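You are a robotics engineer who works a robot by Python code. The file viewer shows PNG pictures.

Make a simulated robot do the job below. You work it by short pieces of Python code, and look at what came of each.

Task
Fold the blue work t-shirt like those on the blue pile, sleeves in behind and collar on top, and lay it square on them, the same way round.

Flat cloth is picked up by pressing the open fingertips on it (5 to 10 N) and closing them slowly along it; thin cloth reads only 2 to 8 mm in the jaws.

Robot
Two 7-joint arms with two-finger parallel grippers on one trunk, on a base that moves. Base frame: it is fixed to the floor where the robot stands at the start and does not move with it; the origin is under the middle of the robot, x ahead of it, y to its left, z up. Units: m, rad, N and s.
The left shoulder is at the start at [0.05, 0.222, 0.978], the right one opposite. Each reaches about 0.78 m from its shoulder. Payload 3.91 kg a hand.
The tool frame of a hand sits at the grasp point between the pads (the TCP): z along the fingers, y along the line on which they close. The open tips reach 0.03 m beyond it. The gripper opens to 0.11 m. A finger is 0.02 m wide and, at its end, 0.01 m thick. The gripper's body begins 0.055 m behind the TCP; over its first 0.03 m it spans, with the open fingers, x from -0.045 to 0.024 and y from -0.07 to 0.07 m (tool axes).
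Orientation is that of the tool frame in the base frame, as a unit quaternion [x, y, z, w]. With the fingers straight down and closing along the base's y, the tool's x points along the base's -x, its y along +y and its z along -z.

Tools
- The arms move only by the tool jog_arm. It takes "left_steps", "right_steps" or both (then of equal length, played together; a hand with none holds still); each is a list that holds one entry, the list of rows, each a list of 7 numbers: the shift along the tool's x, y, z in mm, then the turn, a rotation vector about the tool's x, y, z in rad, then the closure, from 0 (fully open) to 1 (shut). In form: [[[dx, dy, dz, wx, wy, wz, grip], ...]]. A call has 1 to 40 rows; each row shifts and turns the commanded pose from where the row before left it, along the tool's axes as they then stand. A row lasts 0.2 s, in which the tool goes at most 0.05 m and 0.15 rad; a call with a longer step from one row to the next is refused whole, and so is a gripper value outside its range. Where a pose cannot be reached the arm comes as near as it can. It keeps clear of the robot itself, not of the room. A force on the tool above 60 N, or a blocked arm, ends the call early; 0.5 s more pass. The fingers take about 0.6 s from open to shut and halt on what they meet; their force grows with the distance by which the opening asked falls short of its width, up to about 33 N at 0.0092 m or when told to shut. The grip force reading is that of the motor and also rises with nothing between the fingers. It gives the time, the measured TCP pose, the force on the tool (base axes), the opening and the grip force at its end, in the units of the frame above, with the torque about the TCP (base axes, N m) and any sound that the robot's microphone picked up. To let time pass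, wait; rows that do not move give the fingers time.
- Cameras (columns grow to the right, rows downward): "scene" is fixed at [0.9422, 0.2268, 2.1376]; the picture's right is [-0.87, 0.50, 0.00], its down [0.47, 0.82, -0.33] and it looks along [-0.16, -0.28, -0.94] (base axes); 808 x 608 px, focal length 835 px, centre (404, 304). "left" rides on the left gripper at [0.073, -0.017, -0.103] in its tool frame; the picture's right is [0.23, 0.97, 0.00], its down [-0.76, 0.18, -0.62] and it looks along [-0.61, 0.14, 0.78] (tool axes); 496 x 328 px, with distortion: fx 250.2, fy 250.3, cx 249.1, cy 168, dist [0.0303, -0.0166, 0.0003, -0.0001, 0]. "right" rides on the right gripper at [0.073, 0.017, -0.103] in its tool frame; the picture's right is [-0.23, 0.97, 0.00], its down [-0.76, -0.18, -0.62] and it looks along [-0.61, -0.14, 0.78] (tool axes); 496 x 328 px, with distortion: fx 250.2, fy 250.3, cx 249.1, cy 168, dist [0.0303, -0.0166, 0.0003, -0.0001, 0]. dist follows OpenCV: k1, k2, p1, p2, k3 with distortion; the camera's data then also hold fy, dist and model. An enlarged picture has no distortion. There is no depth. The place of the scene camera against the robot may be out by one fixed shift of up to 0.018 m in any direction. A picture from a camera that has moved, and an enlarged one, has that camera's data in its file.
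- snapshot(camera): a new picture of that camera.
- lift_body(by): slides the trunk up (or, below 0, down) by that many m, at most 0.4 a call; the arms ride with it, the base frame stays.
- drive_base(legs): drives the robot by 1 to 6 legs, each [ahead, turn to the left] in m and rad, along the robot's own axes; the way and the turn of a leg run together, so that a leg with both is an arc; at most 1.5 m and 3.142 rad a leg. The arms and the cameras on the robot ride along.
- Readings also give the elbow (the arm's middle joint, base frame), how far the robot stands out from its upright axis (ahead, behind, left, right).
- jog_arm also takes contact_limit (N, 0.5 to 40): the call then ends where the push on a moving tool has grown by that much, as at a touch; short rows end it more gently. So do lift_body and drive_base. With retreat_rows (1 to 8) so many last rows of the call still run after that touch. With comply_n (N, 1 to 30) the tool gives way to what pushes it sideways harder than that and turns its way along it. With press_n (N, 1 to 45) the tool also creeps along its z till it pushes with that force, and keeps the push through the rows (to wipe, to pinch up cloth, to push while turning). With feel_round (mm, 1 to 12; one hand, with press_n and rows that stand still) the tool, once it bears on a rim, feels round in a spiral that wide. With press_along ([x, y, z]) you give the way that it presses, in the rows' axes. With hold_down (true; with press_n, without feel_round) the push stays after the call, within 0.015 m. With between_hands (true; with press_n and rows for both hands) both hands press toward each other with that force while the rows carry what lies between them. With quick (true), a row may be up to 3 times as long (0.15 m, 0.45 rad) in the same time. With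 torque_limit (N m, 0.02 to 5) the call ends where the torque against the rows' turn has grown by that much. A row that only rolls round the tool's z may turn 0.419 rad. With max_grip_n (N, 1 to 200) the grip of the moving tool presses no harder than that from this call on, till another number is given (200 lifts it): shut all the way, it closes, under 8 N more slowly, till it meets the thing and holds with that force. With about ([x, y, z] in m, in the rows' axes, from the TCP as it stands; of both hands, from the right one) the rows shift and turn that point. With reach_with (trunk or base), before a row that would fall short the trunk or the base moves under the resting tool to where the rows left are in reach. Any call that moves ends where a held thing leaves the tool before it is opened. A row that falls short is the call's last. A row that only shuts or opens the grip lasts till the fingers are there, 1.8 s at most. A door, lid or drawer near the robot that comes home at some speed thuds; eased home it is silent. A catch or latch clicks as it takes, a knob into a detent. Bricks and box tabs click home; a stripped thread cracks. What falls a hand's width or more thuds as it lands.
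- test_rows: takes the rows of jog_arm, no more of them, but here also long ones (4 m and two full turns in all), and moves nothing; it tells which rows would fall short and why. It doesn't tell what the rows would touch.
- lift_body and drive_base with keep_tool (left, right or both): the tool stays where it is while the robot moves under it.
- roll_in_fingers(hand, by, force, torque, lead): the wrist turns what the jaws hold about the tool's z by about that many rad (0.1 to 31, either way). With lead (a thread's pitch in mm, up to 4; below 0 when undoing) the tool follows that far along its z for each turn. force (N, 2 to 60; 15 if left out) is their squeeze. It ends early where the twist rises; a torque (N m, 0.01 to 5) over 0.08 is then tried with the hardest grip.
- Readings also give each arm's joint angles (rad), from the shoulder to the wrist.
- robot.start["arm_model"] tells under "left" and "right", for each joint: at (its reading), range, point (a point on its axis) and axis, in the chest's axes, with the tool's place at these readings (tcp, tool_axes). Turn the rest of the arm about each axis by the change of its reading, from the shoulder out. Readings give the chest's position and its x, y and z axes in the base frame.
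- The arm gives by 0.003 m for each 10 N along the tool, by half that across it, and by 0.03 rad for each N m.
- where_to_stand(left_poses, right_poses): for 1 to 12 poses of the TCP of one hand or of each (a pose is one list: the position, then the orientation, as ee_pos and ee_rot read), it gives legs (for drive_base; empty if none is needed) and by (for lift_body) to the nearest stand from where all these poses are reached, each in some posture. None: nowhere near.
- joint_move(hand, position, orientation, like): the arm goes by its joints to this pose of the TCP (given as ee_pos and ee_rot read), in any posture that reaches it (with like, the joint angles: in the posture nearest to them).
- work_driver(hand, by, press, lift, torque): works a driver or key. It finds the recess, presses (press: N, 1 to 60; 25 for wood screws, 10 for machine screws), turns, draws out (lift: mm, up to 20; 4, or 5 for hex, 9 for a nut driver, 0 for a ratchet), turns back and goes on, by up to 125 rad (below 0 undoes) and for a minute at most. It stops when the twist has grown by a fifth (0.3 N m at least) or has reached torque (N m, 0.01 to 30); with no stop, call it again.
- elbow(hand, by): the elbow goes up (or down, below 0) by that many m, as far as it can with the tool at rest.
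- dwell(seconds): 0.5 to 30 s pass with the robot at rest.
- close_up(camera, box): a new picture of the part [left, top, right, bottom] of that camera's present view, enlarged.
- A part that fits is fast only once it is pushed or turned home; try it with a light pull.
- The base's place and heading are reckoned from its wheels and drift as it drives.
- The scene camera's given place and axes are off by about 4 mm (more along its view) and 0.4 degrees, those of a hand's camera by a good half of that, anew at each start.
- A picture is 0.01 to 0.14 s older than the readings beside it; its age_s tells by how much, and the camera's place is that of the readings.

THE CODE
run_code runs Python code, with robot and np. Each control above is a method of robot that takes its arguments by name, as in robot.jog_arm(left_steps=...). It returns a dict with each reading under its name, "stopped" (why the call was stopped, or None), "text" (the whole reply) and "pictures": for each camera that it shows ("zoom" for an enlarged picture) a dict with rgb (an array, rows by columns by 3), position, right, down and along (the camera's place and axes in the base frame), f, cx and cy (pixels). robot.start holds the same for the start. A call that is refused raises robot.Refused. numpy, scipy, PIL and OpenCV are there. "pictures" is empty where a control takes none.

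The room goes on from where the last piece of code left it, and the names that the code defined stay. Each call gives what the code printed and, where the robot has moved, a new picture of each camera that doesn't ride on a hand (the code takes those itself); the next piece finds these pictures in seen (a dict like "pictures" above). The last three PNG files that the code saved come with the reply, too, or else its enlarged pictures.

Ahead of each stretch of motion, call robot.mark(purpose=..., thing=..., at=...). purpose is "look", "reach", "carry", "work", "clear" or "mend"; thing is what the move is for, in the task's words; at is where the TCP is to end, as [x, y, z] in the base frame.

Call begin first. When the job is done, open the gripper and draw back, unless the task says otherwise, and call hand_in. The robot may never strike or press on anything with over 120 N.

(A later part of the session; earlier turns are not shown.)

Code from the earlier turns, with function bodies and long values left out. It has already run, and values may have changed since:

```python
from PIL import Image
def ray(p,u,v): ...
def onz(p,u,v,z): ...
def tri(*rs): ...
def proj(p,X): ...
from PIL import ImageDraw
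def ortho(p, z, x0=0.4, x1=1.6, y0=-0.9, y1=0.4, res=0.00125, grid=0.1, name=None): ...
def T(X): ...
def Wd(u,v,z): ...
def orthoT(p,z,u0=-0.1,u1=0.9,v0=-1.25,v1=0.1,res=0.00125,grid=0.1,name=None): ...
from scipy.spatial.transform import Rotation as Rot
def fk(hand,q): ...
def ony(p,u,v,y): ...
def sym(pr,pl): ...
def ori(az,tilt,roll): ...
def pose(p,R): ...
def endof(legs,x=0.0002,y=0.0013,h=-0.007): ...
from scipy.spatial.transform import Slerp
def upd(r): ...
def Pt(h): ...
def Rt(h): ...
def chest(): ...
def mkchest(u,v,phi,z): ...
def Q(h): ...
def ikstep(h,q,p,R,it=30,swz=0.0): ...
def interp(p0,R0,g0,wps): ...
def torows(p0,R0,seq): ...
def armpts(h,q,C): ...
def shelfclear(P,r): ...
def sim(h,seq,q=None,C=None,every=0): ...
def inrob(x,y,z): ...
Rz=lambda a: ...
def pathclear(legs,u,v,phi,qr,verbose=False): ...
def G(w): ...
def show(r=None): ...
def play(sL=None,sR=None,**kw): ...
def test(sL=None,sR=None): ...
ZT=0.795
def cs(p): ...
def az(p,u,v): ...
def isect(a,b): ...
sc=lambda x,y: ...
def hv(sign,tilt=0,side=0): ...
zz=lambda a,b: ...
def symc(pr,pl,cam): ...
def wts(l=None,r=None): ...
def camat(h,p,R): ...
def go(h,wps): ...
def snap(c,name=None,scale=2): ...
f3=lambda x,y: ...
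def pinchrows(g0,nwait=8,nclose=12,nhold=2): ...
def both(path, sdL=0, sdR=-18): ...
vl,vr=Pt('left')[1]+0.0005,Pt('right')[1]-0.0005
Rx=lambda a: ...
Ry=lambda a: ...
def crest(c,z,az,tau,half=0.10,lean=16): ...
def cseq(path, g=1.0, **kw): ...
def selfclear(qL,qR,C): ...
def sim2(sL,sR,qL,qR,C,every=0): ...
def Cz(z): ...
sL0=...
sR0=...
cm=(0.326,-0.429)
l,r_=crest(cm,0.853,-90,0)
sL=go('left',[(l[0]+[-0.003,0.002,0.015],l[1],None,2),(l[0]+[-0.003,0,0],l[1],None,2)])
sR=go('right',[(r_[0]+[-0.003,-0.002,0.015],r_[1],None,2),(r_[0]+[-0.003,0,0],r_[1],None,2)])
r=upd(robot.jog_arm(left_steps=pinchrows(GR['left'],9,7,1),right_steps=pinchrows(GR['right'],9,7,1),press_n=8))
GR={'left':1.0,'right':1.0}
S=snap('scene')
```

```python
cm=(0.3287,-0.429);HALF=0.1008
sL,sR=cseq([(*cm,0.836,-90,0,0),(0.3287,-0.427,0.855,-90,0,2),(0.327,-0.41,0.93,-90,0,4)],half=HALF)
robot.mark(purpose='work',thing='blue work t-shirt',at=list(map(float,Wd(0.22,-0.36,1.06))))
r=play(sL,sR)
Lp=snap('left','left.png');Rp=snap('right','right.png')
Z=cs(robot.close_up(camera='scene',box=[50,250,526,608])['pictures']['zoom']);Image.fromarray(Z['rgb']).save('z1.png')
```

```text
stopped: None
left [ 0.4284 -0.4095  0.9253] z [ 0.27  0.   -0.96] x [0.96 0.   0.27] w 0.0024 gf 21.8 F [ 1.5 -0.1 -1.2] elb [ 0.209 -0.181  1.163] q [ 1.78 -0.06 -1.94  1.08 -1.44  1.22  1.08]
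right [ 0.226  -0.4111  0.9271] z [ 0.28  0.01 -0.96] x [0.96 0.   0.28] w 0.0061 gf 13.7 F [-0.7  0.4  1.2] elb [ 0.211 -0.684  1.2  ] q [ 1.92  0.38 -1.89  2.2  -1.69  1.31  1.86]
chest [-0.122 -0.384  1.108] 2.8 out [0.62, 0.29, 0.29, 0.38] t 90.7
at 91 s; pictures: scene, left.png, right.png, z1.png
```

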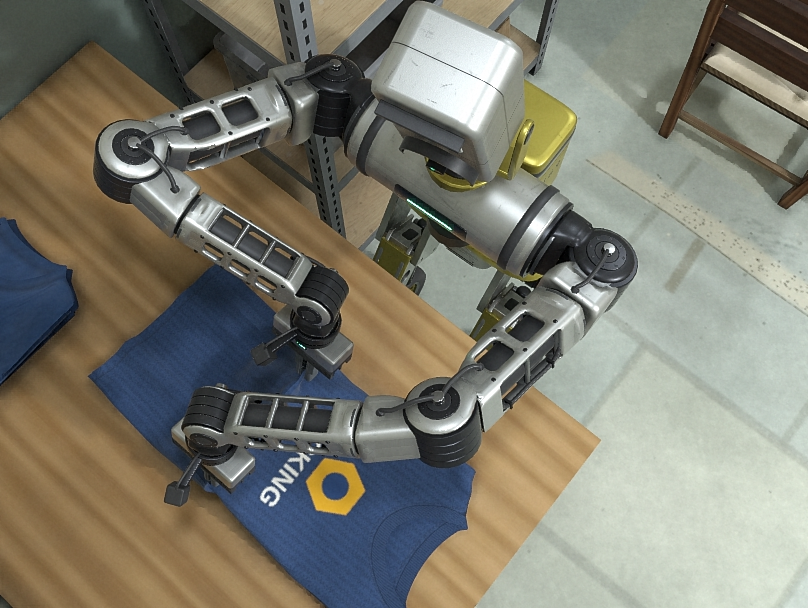

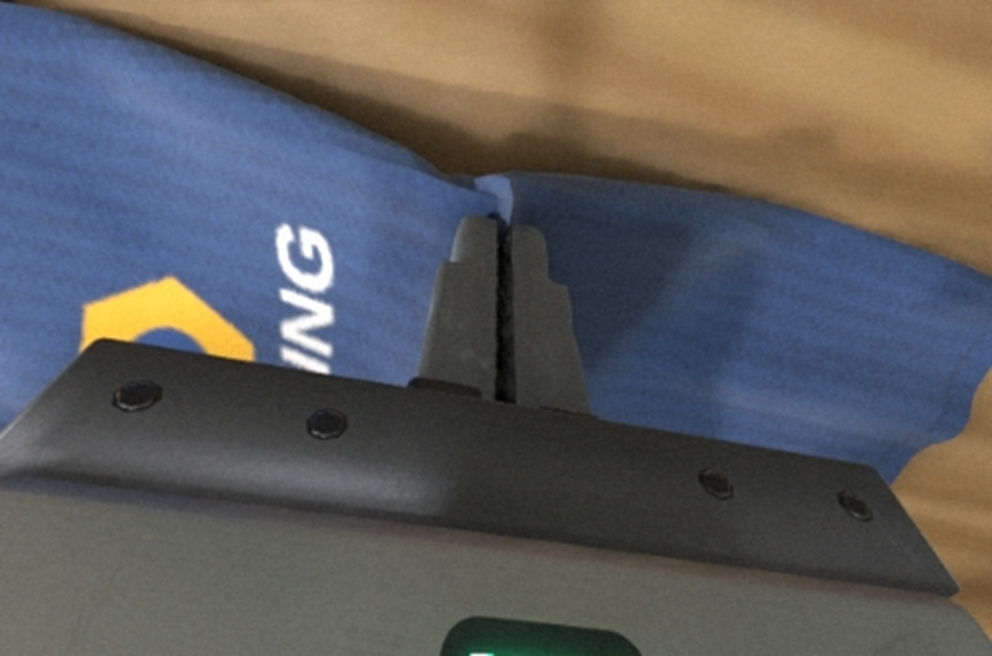

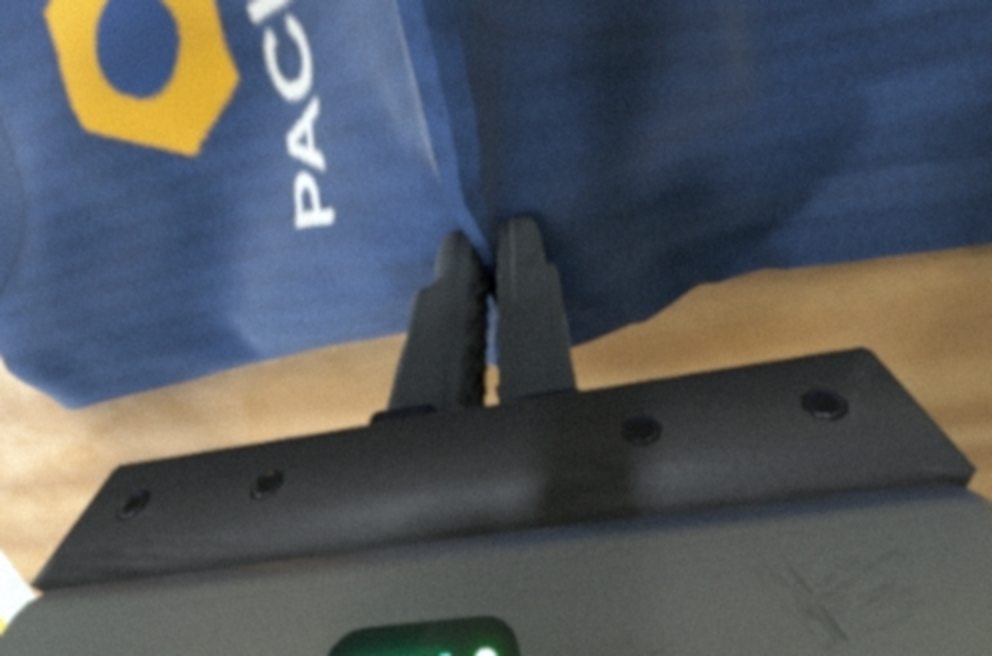

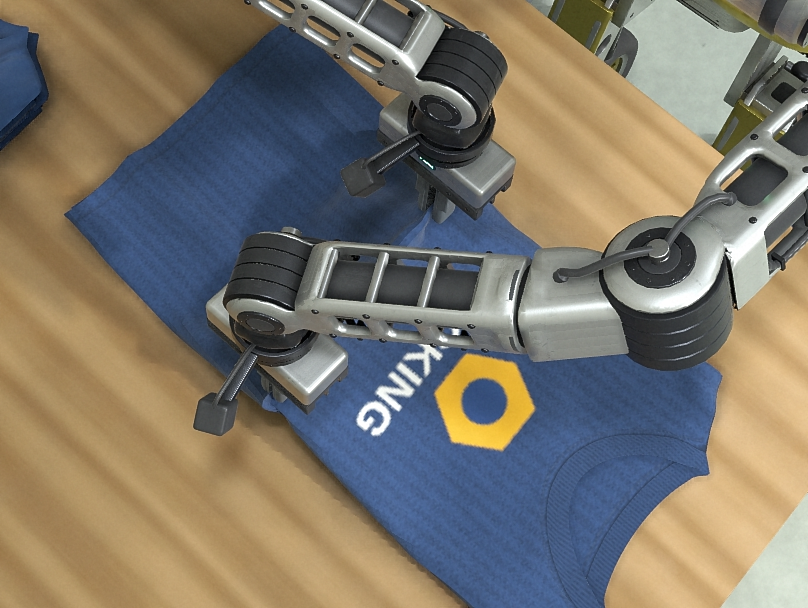

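```python
sL,sR=cseq([(0.327,-0.41,0.927,-90,0,0),(0.32,-0.35,1.095,-90,0,9)],half=HALF)
sim2(sL,sR,Q('left'),Q('right'),chest(),9);test(sL,sR)
robot.mark(purpose='work',thing='blue work t-shirt',at=list(map(float,Wd(0.22,-0.35,1.225))))
r=play(sL,sR)
r=upd(robot.lift_body(by=0.128));show(r)
Lp=snap('left','left.png');Rp=snap('right','right.png')
Z=cs(robot.close_up(camera='scene',box=[50,250,526,608])['pictures']['zoom']);Image.fromarray(Z['rgb']).save('z1.png')
```

```text
8 [ 0.421 -0.35   1.095] q [ 2.06  0.11 -1.79  1.11 -1.29  1.48  0.92] elb [ 0.18 -0.13  1.24] err 0.000 0.00
   8 [ 0.219 -0.35   1.095] q [ 2.18  0.23 -1.57  1.87 -1.24  1.57  1.69] elb [ 0.18 -0.64  1.28] err 0.000 0.00
L [0.    0.    0.431 0.242] R [0.    0.    0.065 0.243] arm-arm, arm-body [0.016 0.08 ]
test: every row is in reach
stopped: None
left [ 0.4213 -0.3492  1.0951] z [ 0.28 -0.01 -0.96] x [ 0.96 -0.    0.28] w 0.0024 gf 21.7 F [ 0.8 -0.6  0.1] elb [ 0.181 -0.132  1.242] q [ 2.06  0.12 -1.78  1.11 -1.3   1.48  0.92]
right [ 0.2201 -0.3483  1.0945] z [ 0.27 -0.01 -0.96] x [ 0.96 -0.    0.27] w 0.0061 gf 13.6 F [0.4 0.2 0. ] elb [ 0.182 -0.636  1.276] q [ 2.18  0.22 -1.57  1.85 -1.24  1.57  1.69]
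chest [-0.122 -0.384  1.106] 2.8 out [0.61, 0.29, 0.31, 0.31] t 93.3
stopped: None
left [ 0.4216 -0.3496  1.2217] z [ 0.28 -0.   -0.96] x [ 0.96 -0.    0.28] w 0.0024 gf 22.9 F [ 1.1 -0.6 -1.8] elb [ 0.18  -0.131  1.372] q [ 2.06  0.11 -1.79  1.12 -1.28  1.47  0.92]
right [ 0.2207 -0.3487  1.2223] z [ 0.27 -0.01 -0.96] x [ 0.96 -0.    0.27] w 0.0061 gf 13.5 F [-2.   1.5 -0.5] elb [ 0.183 -0.636  1.404] q [ 2.18  0.22 -1.57  1.86 -1.24  1.57  1.69]
chest [-0.122 -0.384  1.235] 2.8 out [0.61, 0.29, 0.31, 0.31] t 95.5
at 97 s; pictures: scene, left.png, right.png, z1.png
```

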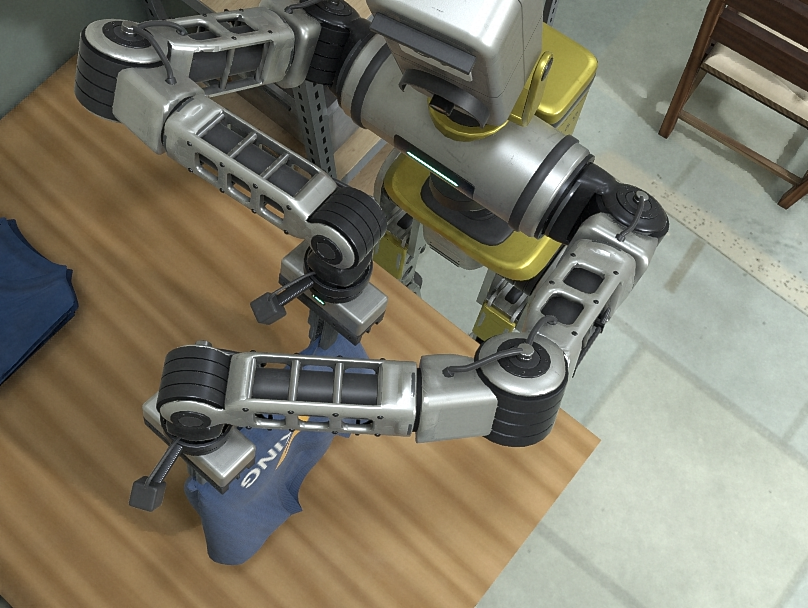

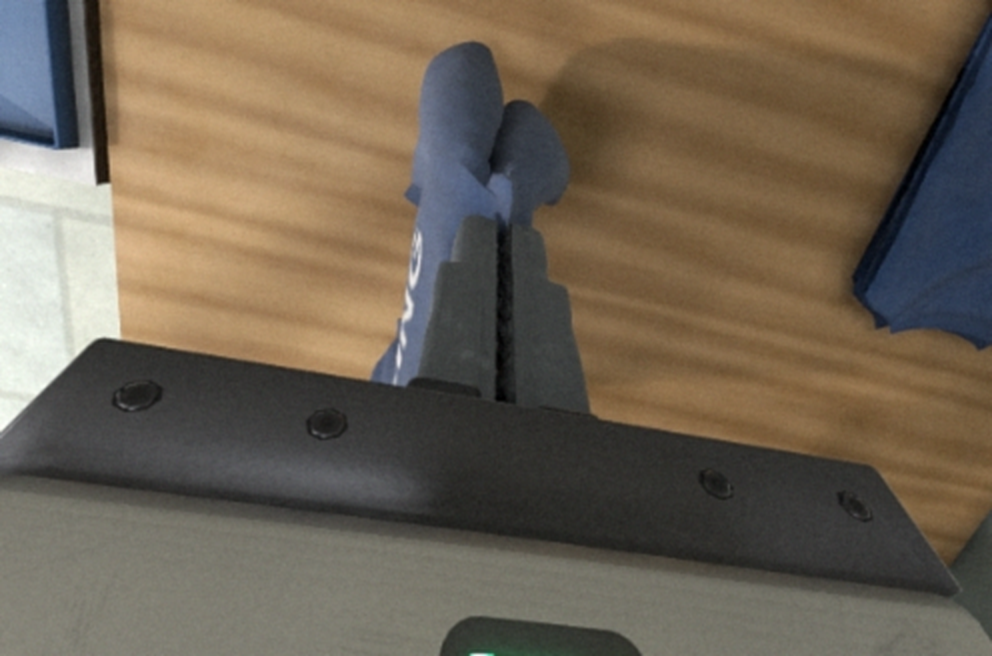

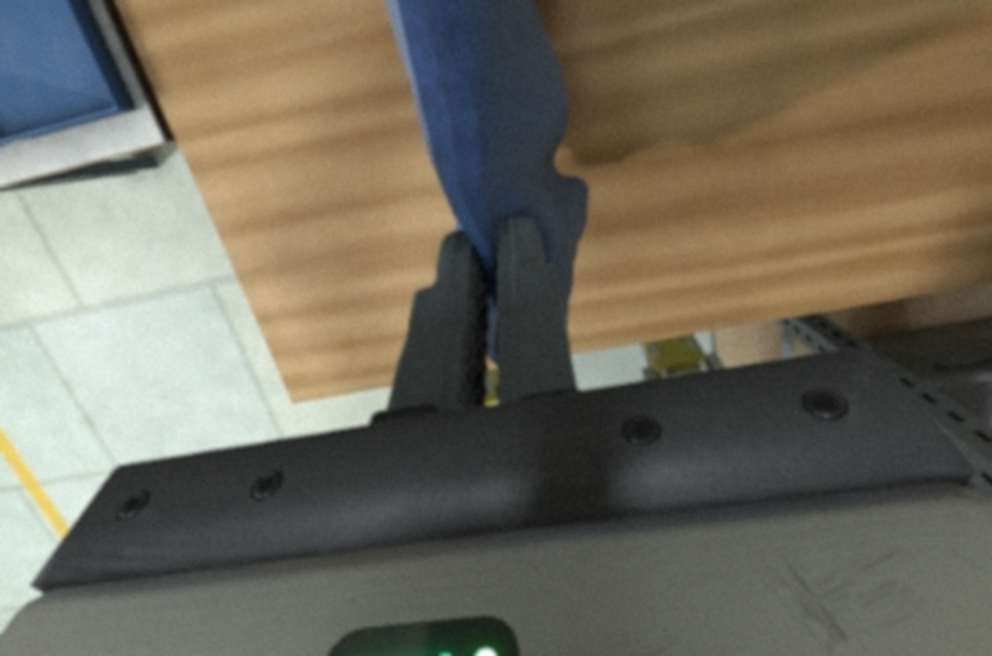

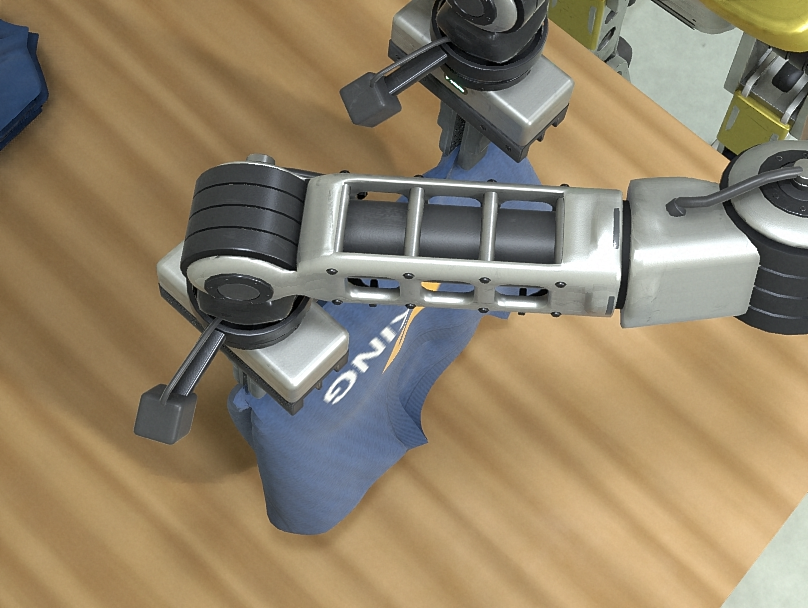

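```python
x,e=tri(ray(Lp,405/2,195/2),ray(Z,427,443));print('collar tip',T(x).round(3),np.round(e,4))
az0=-15;d=np.array([np.cos(np.radians(az0)),np.sin(np.radians(az0))]);e_=np.array([0.552,-0.395])
P=lambda s:tuple(e_-s*d)
pathA=[(0.321,-0.349,1.222,-90,0,0),(0.27,-0.32,1.225,-60,0,6),(*P(0.385),1.222,az0,0,9)]
pathB=[(*P(0.385),1.222,az0,0,0),(*P(0.38),1.195,az0,0,2),(*P(0.358),1.16,az0,0,2),(*P(0.30),1.11,az0,3,3),(*P(0.19),1.01,az0,12,6)]
pathC=[(*P(0.19),1.01,az0,12,0),(*P(0.19),1.01,az0,12,1),(*P(0.05),0.885,az0,30,8),(*P(0.0),0.853,az0,36,3)]
sL,sR=cseq(pathA,half=HALF);a,b=sim2(sL,sR,Q('left'),Q('right'),chest(),15);test(sL,sR)
sL,sR=cseq(pathB,half=HALF);a,b=sim2(sL,sR,a,b,chest(),13)
sL,sR=cseq(pathC,half=HALF);a,b=sim2(sL,sR,a,b,Cz(1.0),12)
```

```text
collar tip [ 0.39  -0.29   0.827] [0.0019 0.0019]
   14 [ 0.206 -0.198  1.222] q [ 2.48  0.64 -1.97  2.06 -1.02  1.67  2.49] elb [0.07 0.01 1.43] err 0.000 0.00
   14 [ 0.154 -0.393  1.222] q [ 1.95  0.51 -1.26  2.17 -1.15  1.52  0.5 ] elb [ 0.19 -0.72  1.34] err 0.000 0.00
L [0.    0.    0.431 0.37 ] R [0.    0.    0.065 0.37 ] arm-arm, arm-body [0.024 0.031]
test: every row is in reach
   12 [ 0.395 -0.248  1.01 ] q [ 1.9   0.27 -2.2   1.54 -1.57  1.15  2.52] elb [ 0.19 -0.08  1.32] err 0.000 0.00
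   12 [ 0.342 -0.443  1.01 ] q [ 1.52  0.65 -1.67  1.89 -1.86  1.18  0.01] elb [ 0.2  -0.75  1.22] err 0.000 0.00
L [0.    0.    0.431 0.339] R [0.    0.    0.065 0.339] arm-arm, arm-body [0.041 0.035]
   11 [ 0.578 -0.298  0.853] q [ 1.75 -0.06 -2.12  0.66 -1.58  0.94  2.2 ] elb [ 0.21 -0.18  1.04] err 0.000 0.00
   11 [ 0.526 -0.492  0.853] q [ 1.62  0.54 -1.65  1.38 -2.01  1.03 -0.37] elb [ 0.21 -0.73  1.01] err 0.000 0.00
L [0.    0.    0.431 0.135] R [0.    0.    0.065 0.135] arm-arm, arm-body [0.041 0.139]
at 97 s; pictures: scene
```

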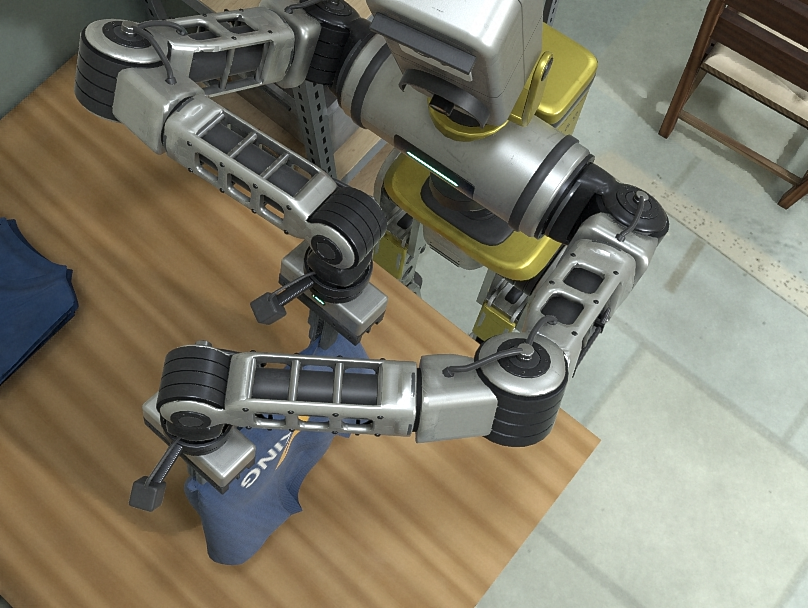

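```python
ZB=cs(robot.close_up(camera='scene',box=[360,130,600,350])['pictures']['zoom']);Image.fromarray(ZB['rgb']).resize((1212,912),Image.LANCZOS).save('z1.png')
C=chest()
I=Image.fromarray(ZB['rgb']).resize((1212,912),Image.LANCZOS);dd=ImageDraw.Draw(I)
for dz,col in ((-0.15,'red'),(-0.2,'cyan'),(-0.25,'magenta')):
    for xx in (0.1,):
        pts=[Wd(*(C[0]+C[1]@np.array([xx,yy,dz]))) for yy in (-0.15,0,0.15)]
        uv=proj(ZB,np.array(pts))*1.5;dd.line([tuple(x) for x in uv],fill=col,width=1)
        for x in uv: dd.ellipse([x[0]-3,x[1]-3,x[0]+3,x[1]+3],outline=col)
I.save('z1.png')
```

```text
at 97 s; pictures: z1.png
```

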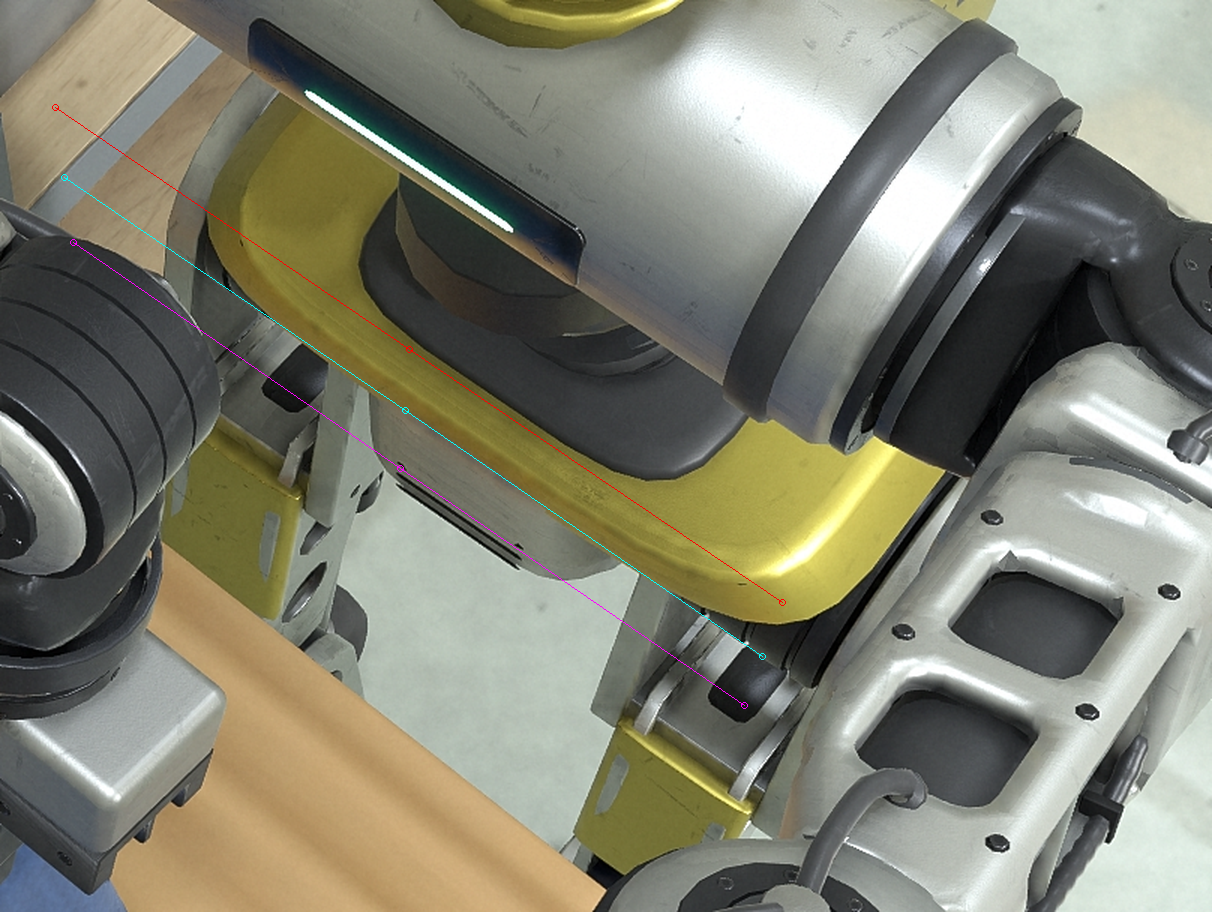

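```python
sL,sR=cseq(pathA,half=HALF)
robot.mark(purpose='work',thing='blue work t-shirt',at=list(map(float,Wd(*sR[-1][0]))))
r=play(sL,sR)
Lp=snap('left','left.png');Rp=snap('right','right.png')
Z=cs(robot.close_up(camera='scene',box=[200,250,600,550])['pictures']['zoom']);Image.fromarray(Z['rgb']).save('z1.png')
```

```text
stopped: None
left [ 0.2047 -0.198   1.2234] z [ 0.07  0.27 -0.96] x [0.24 0.93 0.27] w 0.0024 gf 21.4 F [ 2.6 -1.6 -0.1] elb [0.069 0.011 1.428] q [ 2.48  0.64 -1.96  2.06 -1.02  1.67  2.5 ]
right [ 0.1538 -0.3928  1.2224] z [ 0.07  0.27 -0.96] x [0.25 0.93 0.28] w 0.0053 gf 32.8 F [-1.1 -1.   0.8] elb [ 0.195 -0.719  1.336] q [ 1.93  0.51 -1.25  2.17 -1.16  1.53  0.51]
chest [-0.122 -0.384  1.236] 2.8 out [0.39, 0.29, 0.45, 0.42] t 100.3
at 102 s; pictures: scene, left.png, right.png, z1.png
```

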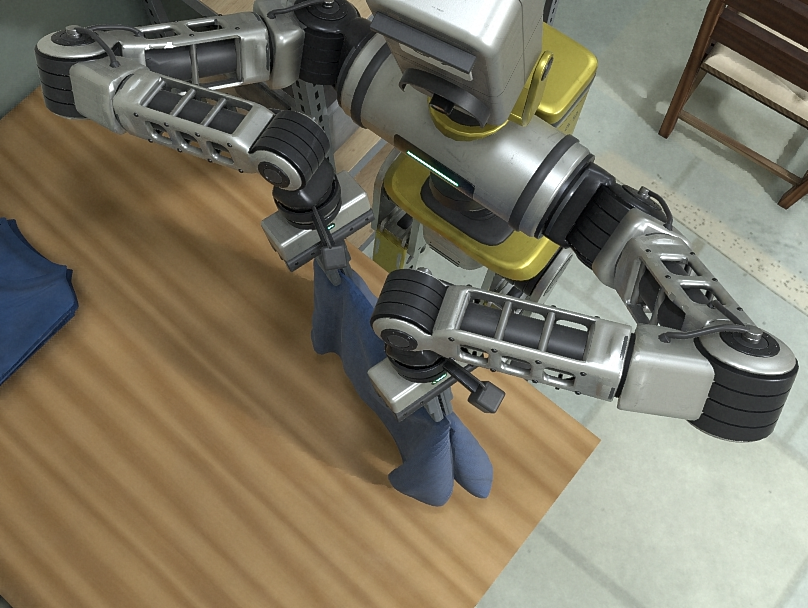

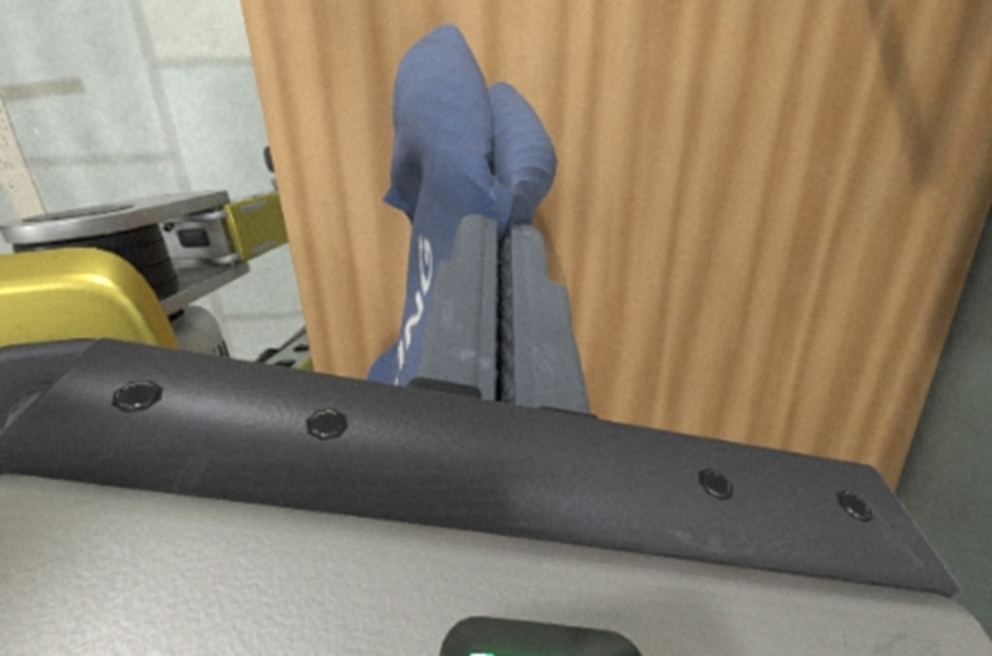

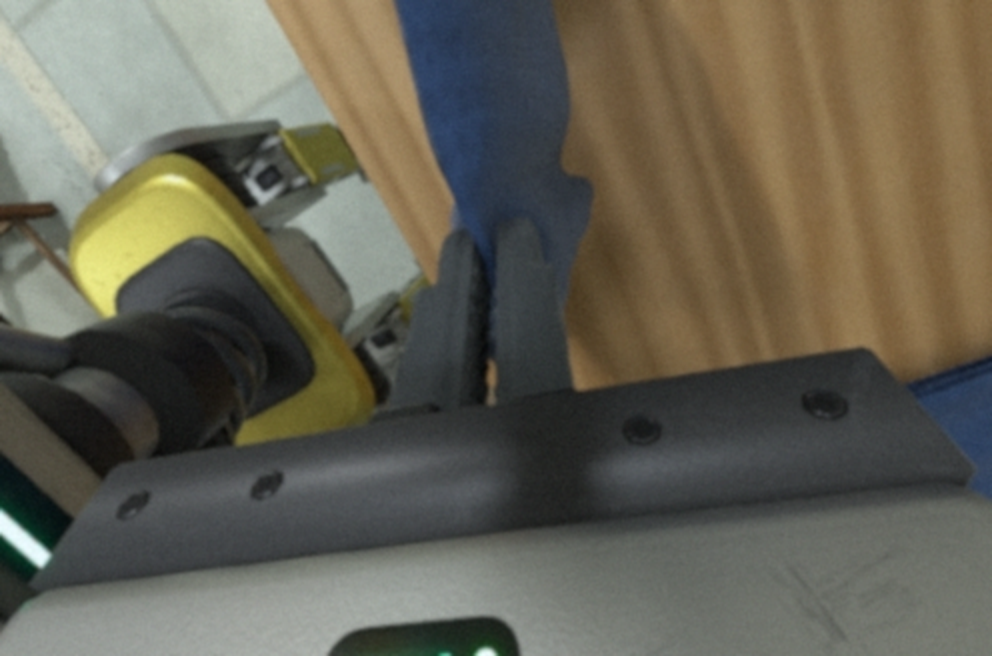

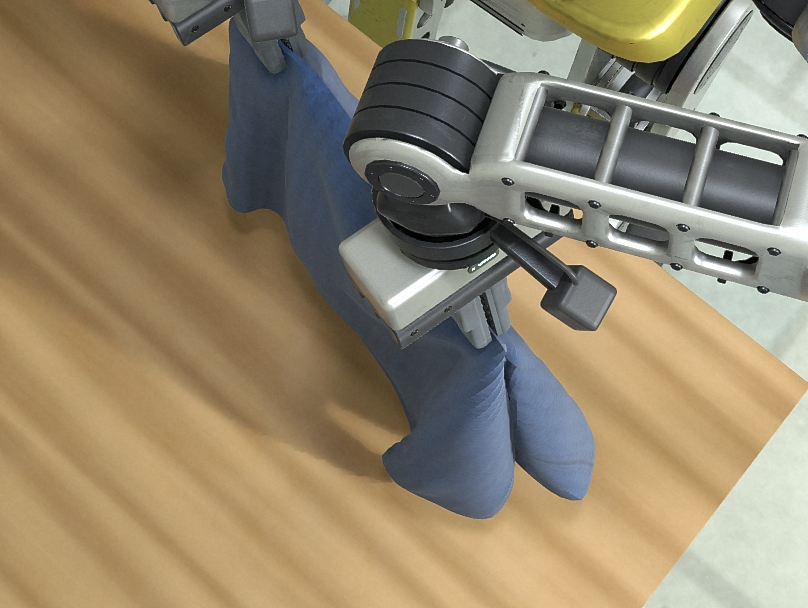

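```python
sL,sR=cseq(pathB,half=HALF)
robot.mark(purpose='work',thing='blue work t-shirt',at=list(map(float,Wd(0.526,-0.492,0.853))))
r=play(sL,sR)
Lp=snap('left','left.png');Rp=snap('right','right.png')
Z=cs(robot.close_up(camera='scene',box=[200,280,600,580])['pictures']['zoom']);Image.fromarray(Z['rgb']).save('z1.png')
```

```text
stopped: None
left [ 0.3946 -0.2491  1.0098] z [ 0.26  0.21 -0.94] x [0.2  0.94 0.27] w 0.0024 gf 21.7 F [1.7 0.2 0.8] elb [ 0.192 -0.082  1.319] q [ 1.91  0.27 -2.2   1.53 -1.56  1.15  2.51]
right [ 0.3429 -0.4438  1.0103] z [ 0.26  0.21 -0.94] x [0.19 0.94 0.26] w 0.0051 gf 32.9 F [-0.5  0.1  1.1] elb [ 0.196 -0.754  1.219] q [ 1.52  0.65 -1.66  1.89 -1.86  1.19  0.01]
chest [-0.122 -0.384  1.234] 2.8 out [0.56, 0.29, 0.36, 0.44] t 104.7
at 106 s; pictures: scene, left.png, right.png, z1.png
```

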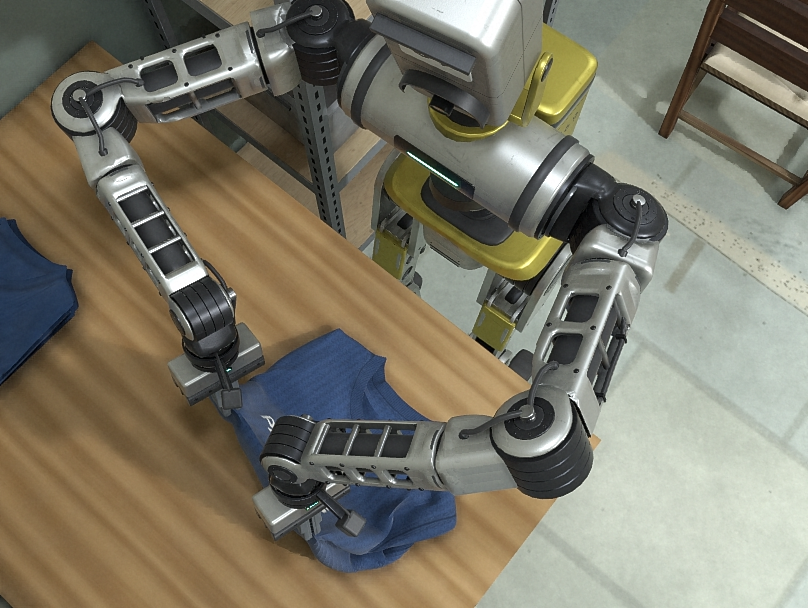

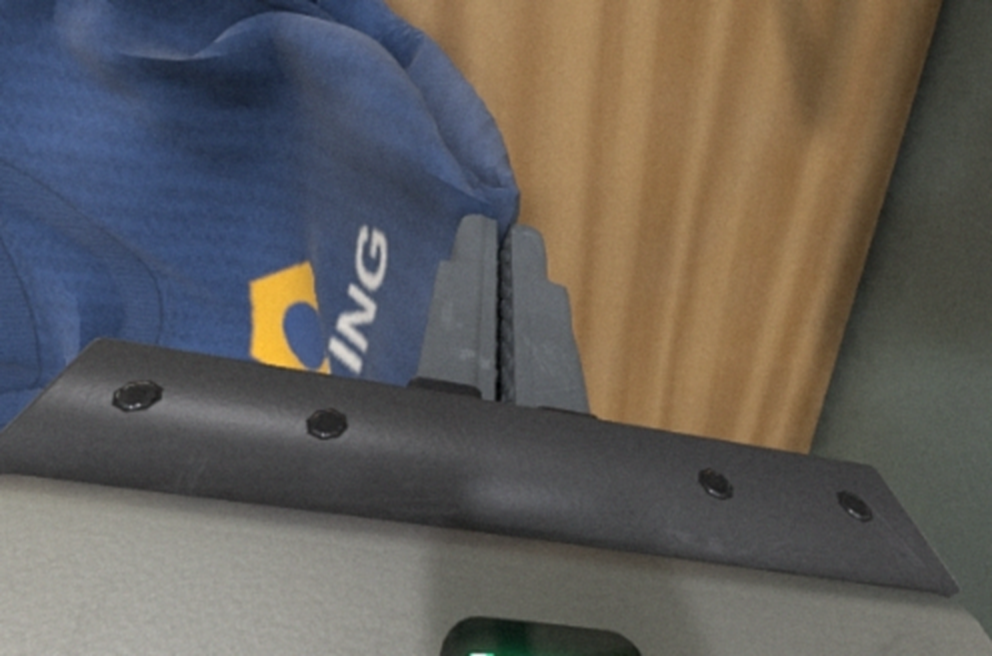

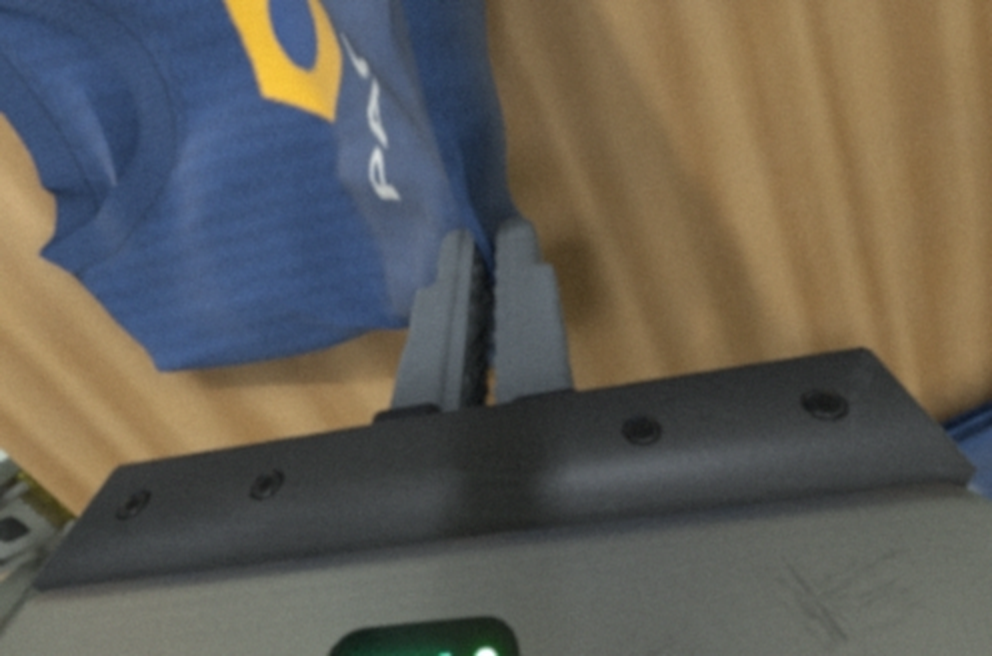

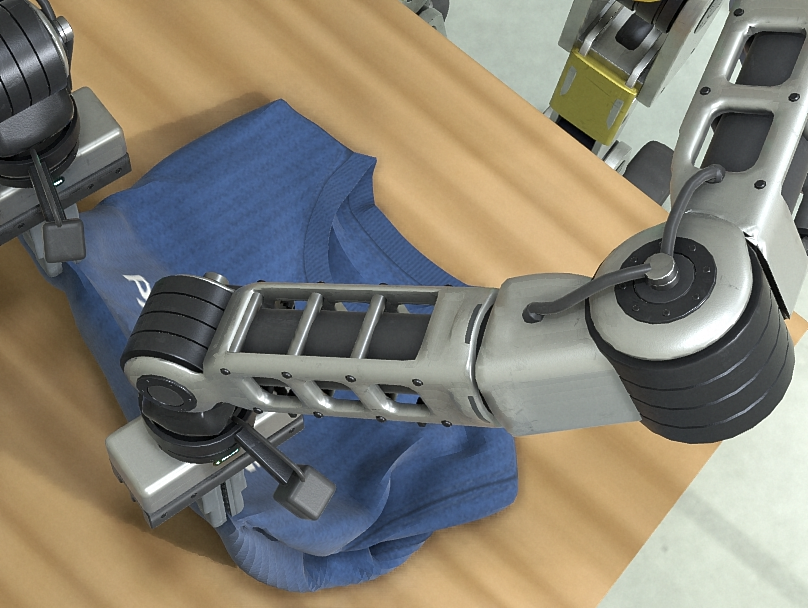

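```python
S=snap('scene')
_=orthoT(S,ZT+0.015,u0=0.0,u1=0.6,v0=-0.6,v1=0.05,res=0.0007,grid=0.05,name='o.png')
Z=cs(robot.close_up(camera='scene',box=[290,460,480,600])['pictures']['zoom']);Image.fromarray(Z['rgb']).save('z1.png')
Zl=robot.close_up(camera='left',box=[0,0,290,190])['pictures']['zoom'];Image.fromarray(Zl['rgb']).resize((992,656),Image.LANCZOS).save('z2.png')
```

```text
at 111 s; pictures: o.png, z1.png, z2.png
```

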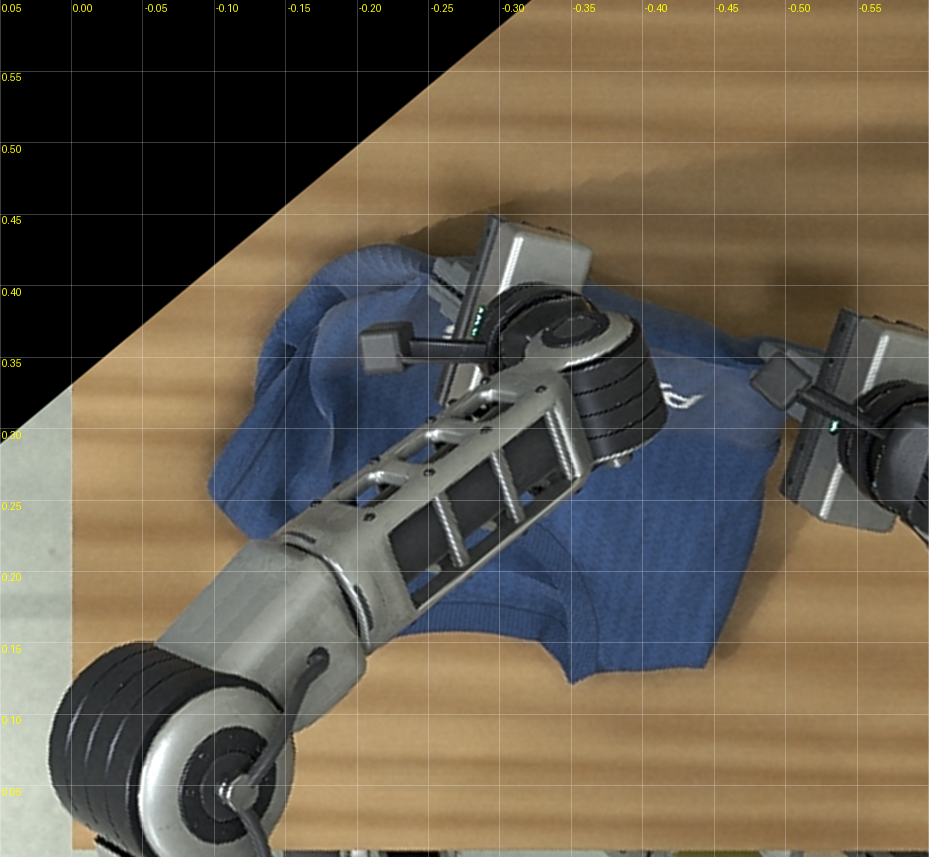

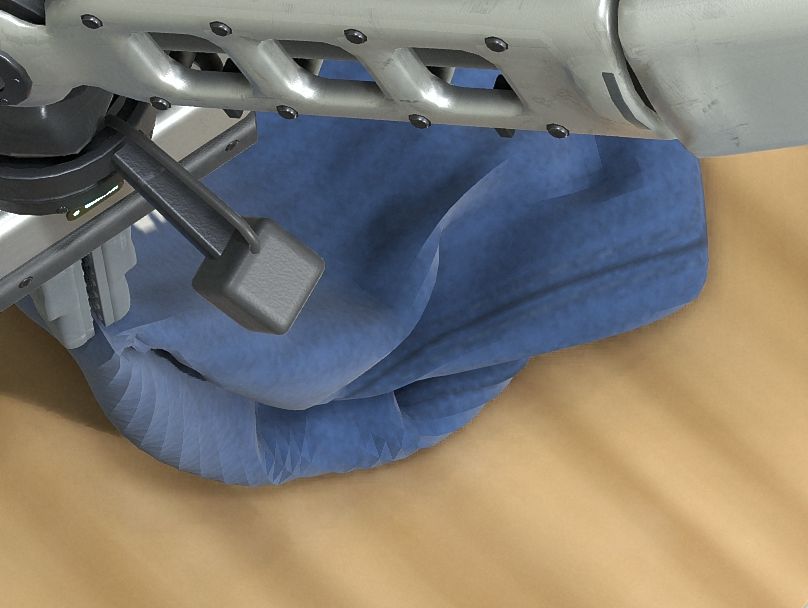

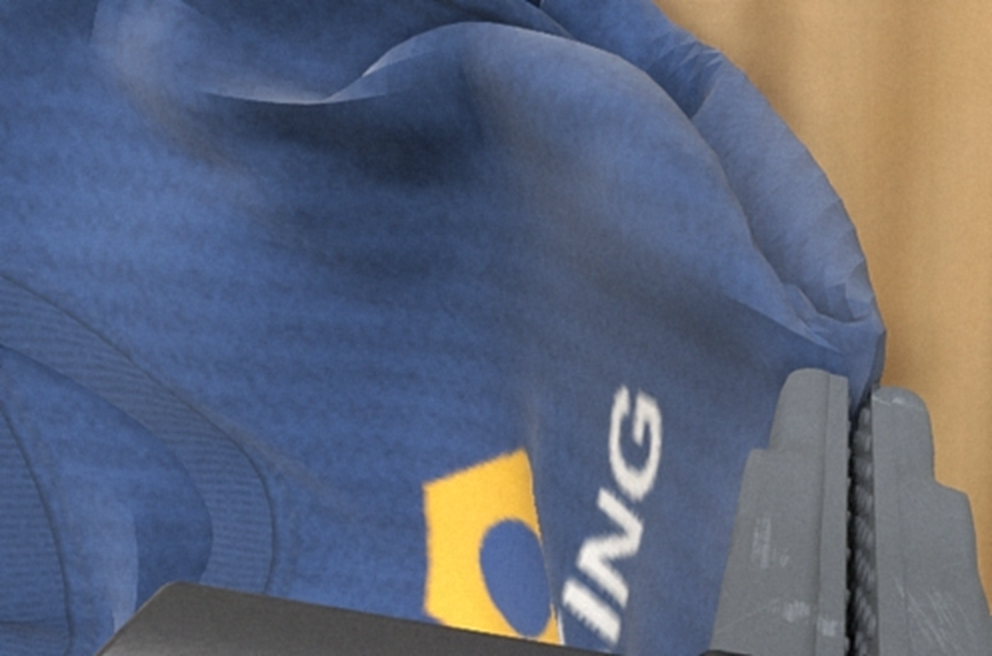

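```python
def side(az,pitch,roll):
    """left hand pointing to the package's right (az-90), pitched down; roll 0: camera up, closing level; roll>0 raises the far finger"""
    dd=np.array([np.cos(np.radians(az)),np.sin(np.radians(az)),0]);n=np.array([-dd[1],dd[0],0])
    z=-n*np.cos(np.radians(pitch))+np.array([0,0,-1])*np.sin(np.radians(pitch))
    y=-dd;x=np.cross(y,z)
    if x[2]<0: y=-y;x=-x
    R=np.array([x,y,z]).T
    s=np.sign((Rot.from_rotvec(z*0.1).as_matrix()@dd)[2])
    return Rot.from_rotvec(z*s*np.radians(roll)).as_matrix()@R
print(side(-15,20,0).round(2),side(-15,20,50).round(2),Rt('left').round(2))
for cz in (1.235,1.12,1.06):
    print(cz)
    q0,_,_=ikstep('left',Q('left'),Cz(cz)[1].T@(Pt('left')-Cz(cz)[0]),Cz(cz)[1].T@Rt('left'),100)
    s=go('left',[(Pt('left')+[0,0.02,0.05],None,0,3),((0.41,-0.10,0.97),side(-10,25,0),0,14),((0.41,-0.12,0.92),side(-10,10,45),0,8),((0.39,-0.24,0.92),side(-10,10,45),0,6)])
    print(sim('left',s,q0,Cz(cz),every=8)[1])
```

```text
[[-0.09 -0.97 -0.24]
 [-0.33  0.26 -0.91]
 [ 0.94  0.   -0.34]] [[-0.8  -0.55 -0.24]
 [-0.01  0.42 -0.91]
 [ 0.6  -0.72 -0.34]] [[ 0.2   0.95  0.26]
 [ 0.94 -0.25  0.21]
 [ 0.27  0.2  -0.94]]
1.235
   7 [ 0.4   -0.183  1.028] q [ 2.    0.79 -2.38  1.92 -2.31  0.47  1.98] elb [0.11 0.05 1.31] err 0.000 0.00
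   15 [ 0.409 -0.109  0.976] q [ 1.46  0.55 -2.45  0.58 -2.81 -1.54  1.08] elb [ 0.17 -0.    1.19] err 0.000 0.00
   23 [ 0.41  -0.118  0.926] q [ 1.18  0.43 -2.22  0.26 -2.84 -1.78  0.24] elb [ 0.16 -0.04  1.12] err 0.031 0.07
   30 [ 0.39 -0.24  0.92] q [ 1.12  0.18 -2.43  0.14 -2.57 -1.75  0.17] elb [ 0.17 -0.11  1.09] err 0.001 0.00
[0.035 0.091 0.431 0.103]
1.12
   7 [ 0.4   -0.183  1.028] q [ 2.14  0.9  -2.13  1.94 -1.79  0.71  1.52] elb [0.08 0.07 1.22] err 0.000 0.00
   15 [ 0.409 -0.109  0.976] q [ 1.4   0.8  -1.48  0.87 -0.49  1.53 -1.56] elb [0.13 0.05 1.08] err 0.000 0.00
   23 [ 0.41  -0.118  0.926] q [ 1.27  0.41 -1.35  0.14 -0.49  1.98 -2.65] elb [ 0.18 -0.05  1.04] err 0.002 0.00
   30 [ 0.39 -0.24  0.92] q [ 1.17  0.59 -1.37  0.92 -0.4   1.43 -2.56] elb [0.15 0.   1.02] err 0.000 0.00
[0.006 0.012 0.431 0.103]
1.06
   7 [ 0.4   -0.183  1.028] q [ 2.18  0.91 -1.99  1.89 -1.62  0.86  1.39] elb [0.07 0.07 1.17] err 0.000 0.00
   15 [ 0.409 -0.109  0.976] q [ 1.51  0.82 -1.46  0.91 -0.5   1.57 -1.44] elb [0.12 0.05 1.05] err 0.000 0.00
   23 [ 0.41  -0.118  0.926] q [ 1.32  0.59 -1.3   0.5  -0.47  1.85 -2.44] elb [0.16 0.   1.  ] err 0.000 0.00
   30 [ 0.39 -0.24  0.92] q [ 1.22  0.65 -1.27  1.05 -0.45  1.42 -2.4 ] elb [0.14 0.02 0.98] err 0.000 0.00
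[0.    0.    0.431 0.103]
at 111 s; pictures: none, as the robot has not moved
```

```python
robot.mark(purpose='mend',thing='blue work t-shirt',at=list(map(float,Wd(0.40,-0.09,0.97))))
r=upd(robot.lift_body(by=-0.175,keep_tool='both'));show(r)
p0=Pt('left');z0=Rt('left')[:,2]
s=go('left',[(p0,None,G(0.04),1),(p0-0.02*z0,None,G(0.06),1),(p0+[0,0.03,0.05],None,G(0.08),2),((0.40,-0.13,1.03),Slerp([0,1],Rot.from_matrix([Rt('left'),side(-10,30,0)]))(0.5).as_matrix(),G(0.1),7),((0.39,-0.085,0.97),side(-10,30,0),G(0.1),7)])
print(sim('left',s,every=6)[1]);test(s,None)
r=play(s,None);GR['left']=G(0.1)
Lp=snap('left','left.png');Rp=snap('right','right.png')
Z=cs(robot.close_up(camera='scene',box=[200,330,570,608])['pictures']['zoom']);Image.fromarray(Z['rgb']).save('z1.png')
```

```text
stopped: None
left [ 0.3949 -0.2495  1.0113] z [ 0.26  0.21 -0.94] x [0.2  0.94 0.27] w 0.0024 gf 21.1 F [ 0.3 -0.4  0.8] elb [ 0.154 -0.075  1.219] q [ 2.18  0.31 -2.04  1.44 -1.3   1.44  2.28]
right [ 0.3423 -0.4435  1.0115] z [ 0.26  0.21 -0.94] x [0.19 0.94 0.26] w 0.0051 gf 33.1 F [-0.7 -0.7  0.8] elb [ 0.192 -0.747  1.128] q [ 1.83  0.62 -1.46  1.8  -1.49  1.48 -0.08]
chest [-0.122 -0.384  1.06 ] 2.8 out [0.57, 0.29, 0.37, 0.44] t 114.3
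   5 [ 0.396 -0.194  1.052] q [ 2.27  0.6  -2.    1.66 -1.45  1.29  1.9 ] elb [0.11 0.   1.22] err 0.000 0.00
   11 [ 0.399 -0.124  1.021] q [ 1.93  1.15 -1.79  1.7  -1.02  0.8   0.05] elb [0.04 0.11 1.11] err 0.000 0.00
   17 [ 0.39  -0.085  0.97 ] q [ 1.56  0.79 -1.53  0.8  -0.56  1.76 -1.66] elb [0.13 0.05 1.06] err 0.000 0.00
[0.    0.    0.431 0.191]
test: every row is in reach
Traceback (most recent call last):
  File "code47", line 7, in <module>
    r=play(s,None);GR['left']=G(0.1)
  File "code9", line 12, in play
    r=upd(robot.jog_arm(**kw));show(r);return r
          ~~~~~~~~~~~~~^^^^^^
Refused: row 5 steps farther than a row can; nothing moved
at 114 s; pictures: scene
```

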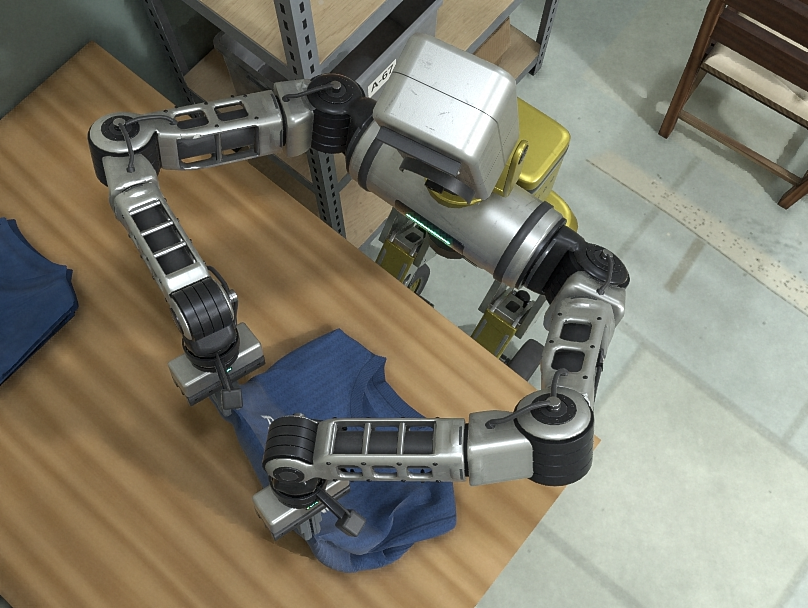

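```python
def chk(h,s):
    rows=np.array(torows(Pt(h),Rt(h),s)[0]);return np.linalg.norm(rows[:,:3],axis=1).max().round(1),np.linalg.norm(rows[:,3:6],axis=1).max().round(3),len(rows)
s=go('left',[(p0,None,G(0.04),1),(p0-0.02*z0,None,G(0.06),1),(p0+[0,0.03,0.05],None,G(0.08),2),((0.40,-0.13,1.03),Slerp([0,1],Rot.from_matrix([Rt('left'),side(-10,30,0)]))(0.5).as_matrix(),G(0.1),11),((0.39,-0.085,0.97),side(-10,30,0),G(0.1),11)])
print(chk('left',s),sim('left',s,every=6)[1]);test(s,None)
robot.mark(purpose='mend',thing='blue work t-shirt',at=list(map(float,Wd(0.39,-0.085,0.97))))
r=play(s,None);GR['left']=G(0.1)
Lp=snap('left','left.png');Rp=snap('right','right.png')
Z=cs(robot.close_up(camera='scene',box=[200,330,570,608])['pictures']['zoom']);Image.fromarray(Z['rgb']).save('z1.png')
```

```text
5 [ 0.396 -0.203  1.056] q [ 2.27  0.51 -2.    1.58 -1.38  1.38  2.01] elb [ 0.12 -0.02  1.23] err 0.000 0.00
   11 [ 0.399 -0.154  1.039] q [ 2.18  0.97 -1.96  1.84 -1.52  0.92  1.2 ] elb [0.06 0.08 1.16] err 0.000 0.00
   17 [ 0.397 -0.118  1.014] q [ 1.82  1.15 -1.71  1.62 -0.84  0.87 -0.31] elb [0.04 0.11 1.09] err 0.000 0.00
   23 [ 0.392 -0.093  0.981] q [ 1.58  0.92 -1.54  1.05 -0.53  1.51 -1.37] elb [0.1  0.08 1.06] err 0.000 0.00
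   25 [ 0.39  -0.085  0.97 ] q [ 1.56  0.79 -1.53  0.8  -0.56  1.76 -1.66] elb [0.13 0.05 1.06] err 0.000 0.00
(np.float64(23.3), np.float64(0.136), 26) [0.    0.    0.431 0.191]
test: every row is in reach
stopped: None
left [ 0.3901 -0.085   0.9692] z [-0.15 -0.85 -0.5 ] x [-0.09 -0.49  0.87] w 0.0984 gf 0.0 F [-0.7  0.3  0.9] elb [0.132 0.046 1.057] q [ 1.55  0.78 -1.5   0.79 -0.58  1.77 -1.66]
right [ 0.3423 -0.4434  1.0106] z [ 0.26  0.21 -0.94] x [0.19 0.94 0.26] w 0.0051 gf 33.0 F [-1.1 -0.2  2.3] elb [ 0.192 -0.747  1.128] q [ 1.83  0.62 -1.46  1.8  -1.49  1.48 -0.08]
chest [-0.122 -0.384  1.06 ] 2.8 out [0.6, 0.29, 0.49, 0.44] t 120.4
at 121 s; pictures: scene, left.png, right.png, z1.png
```

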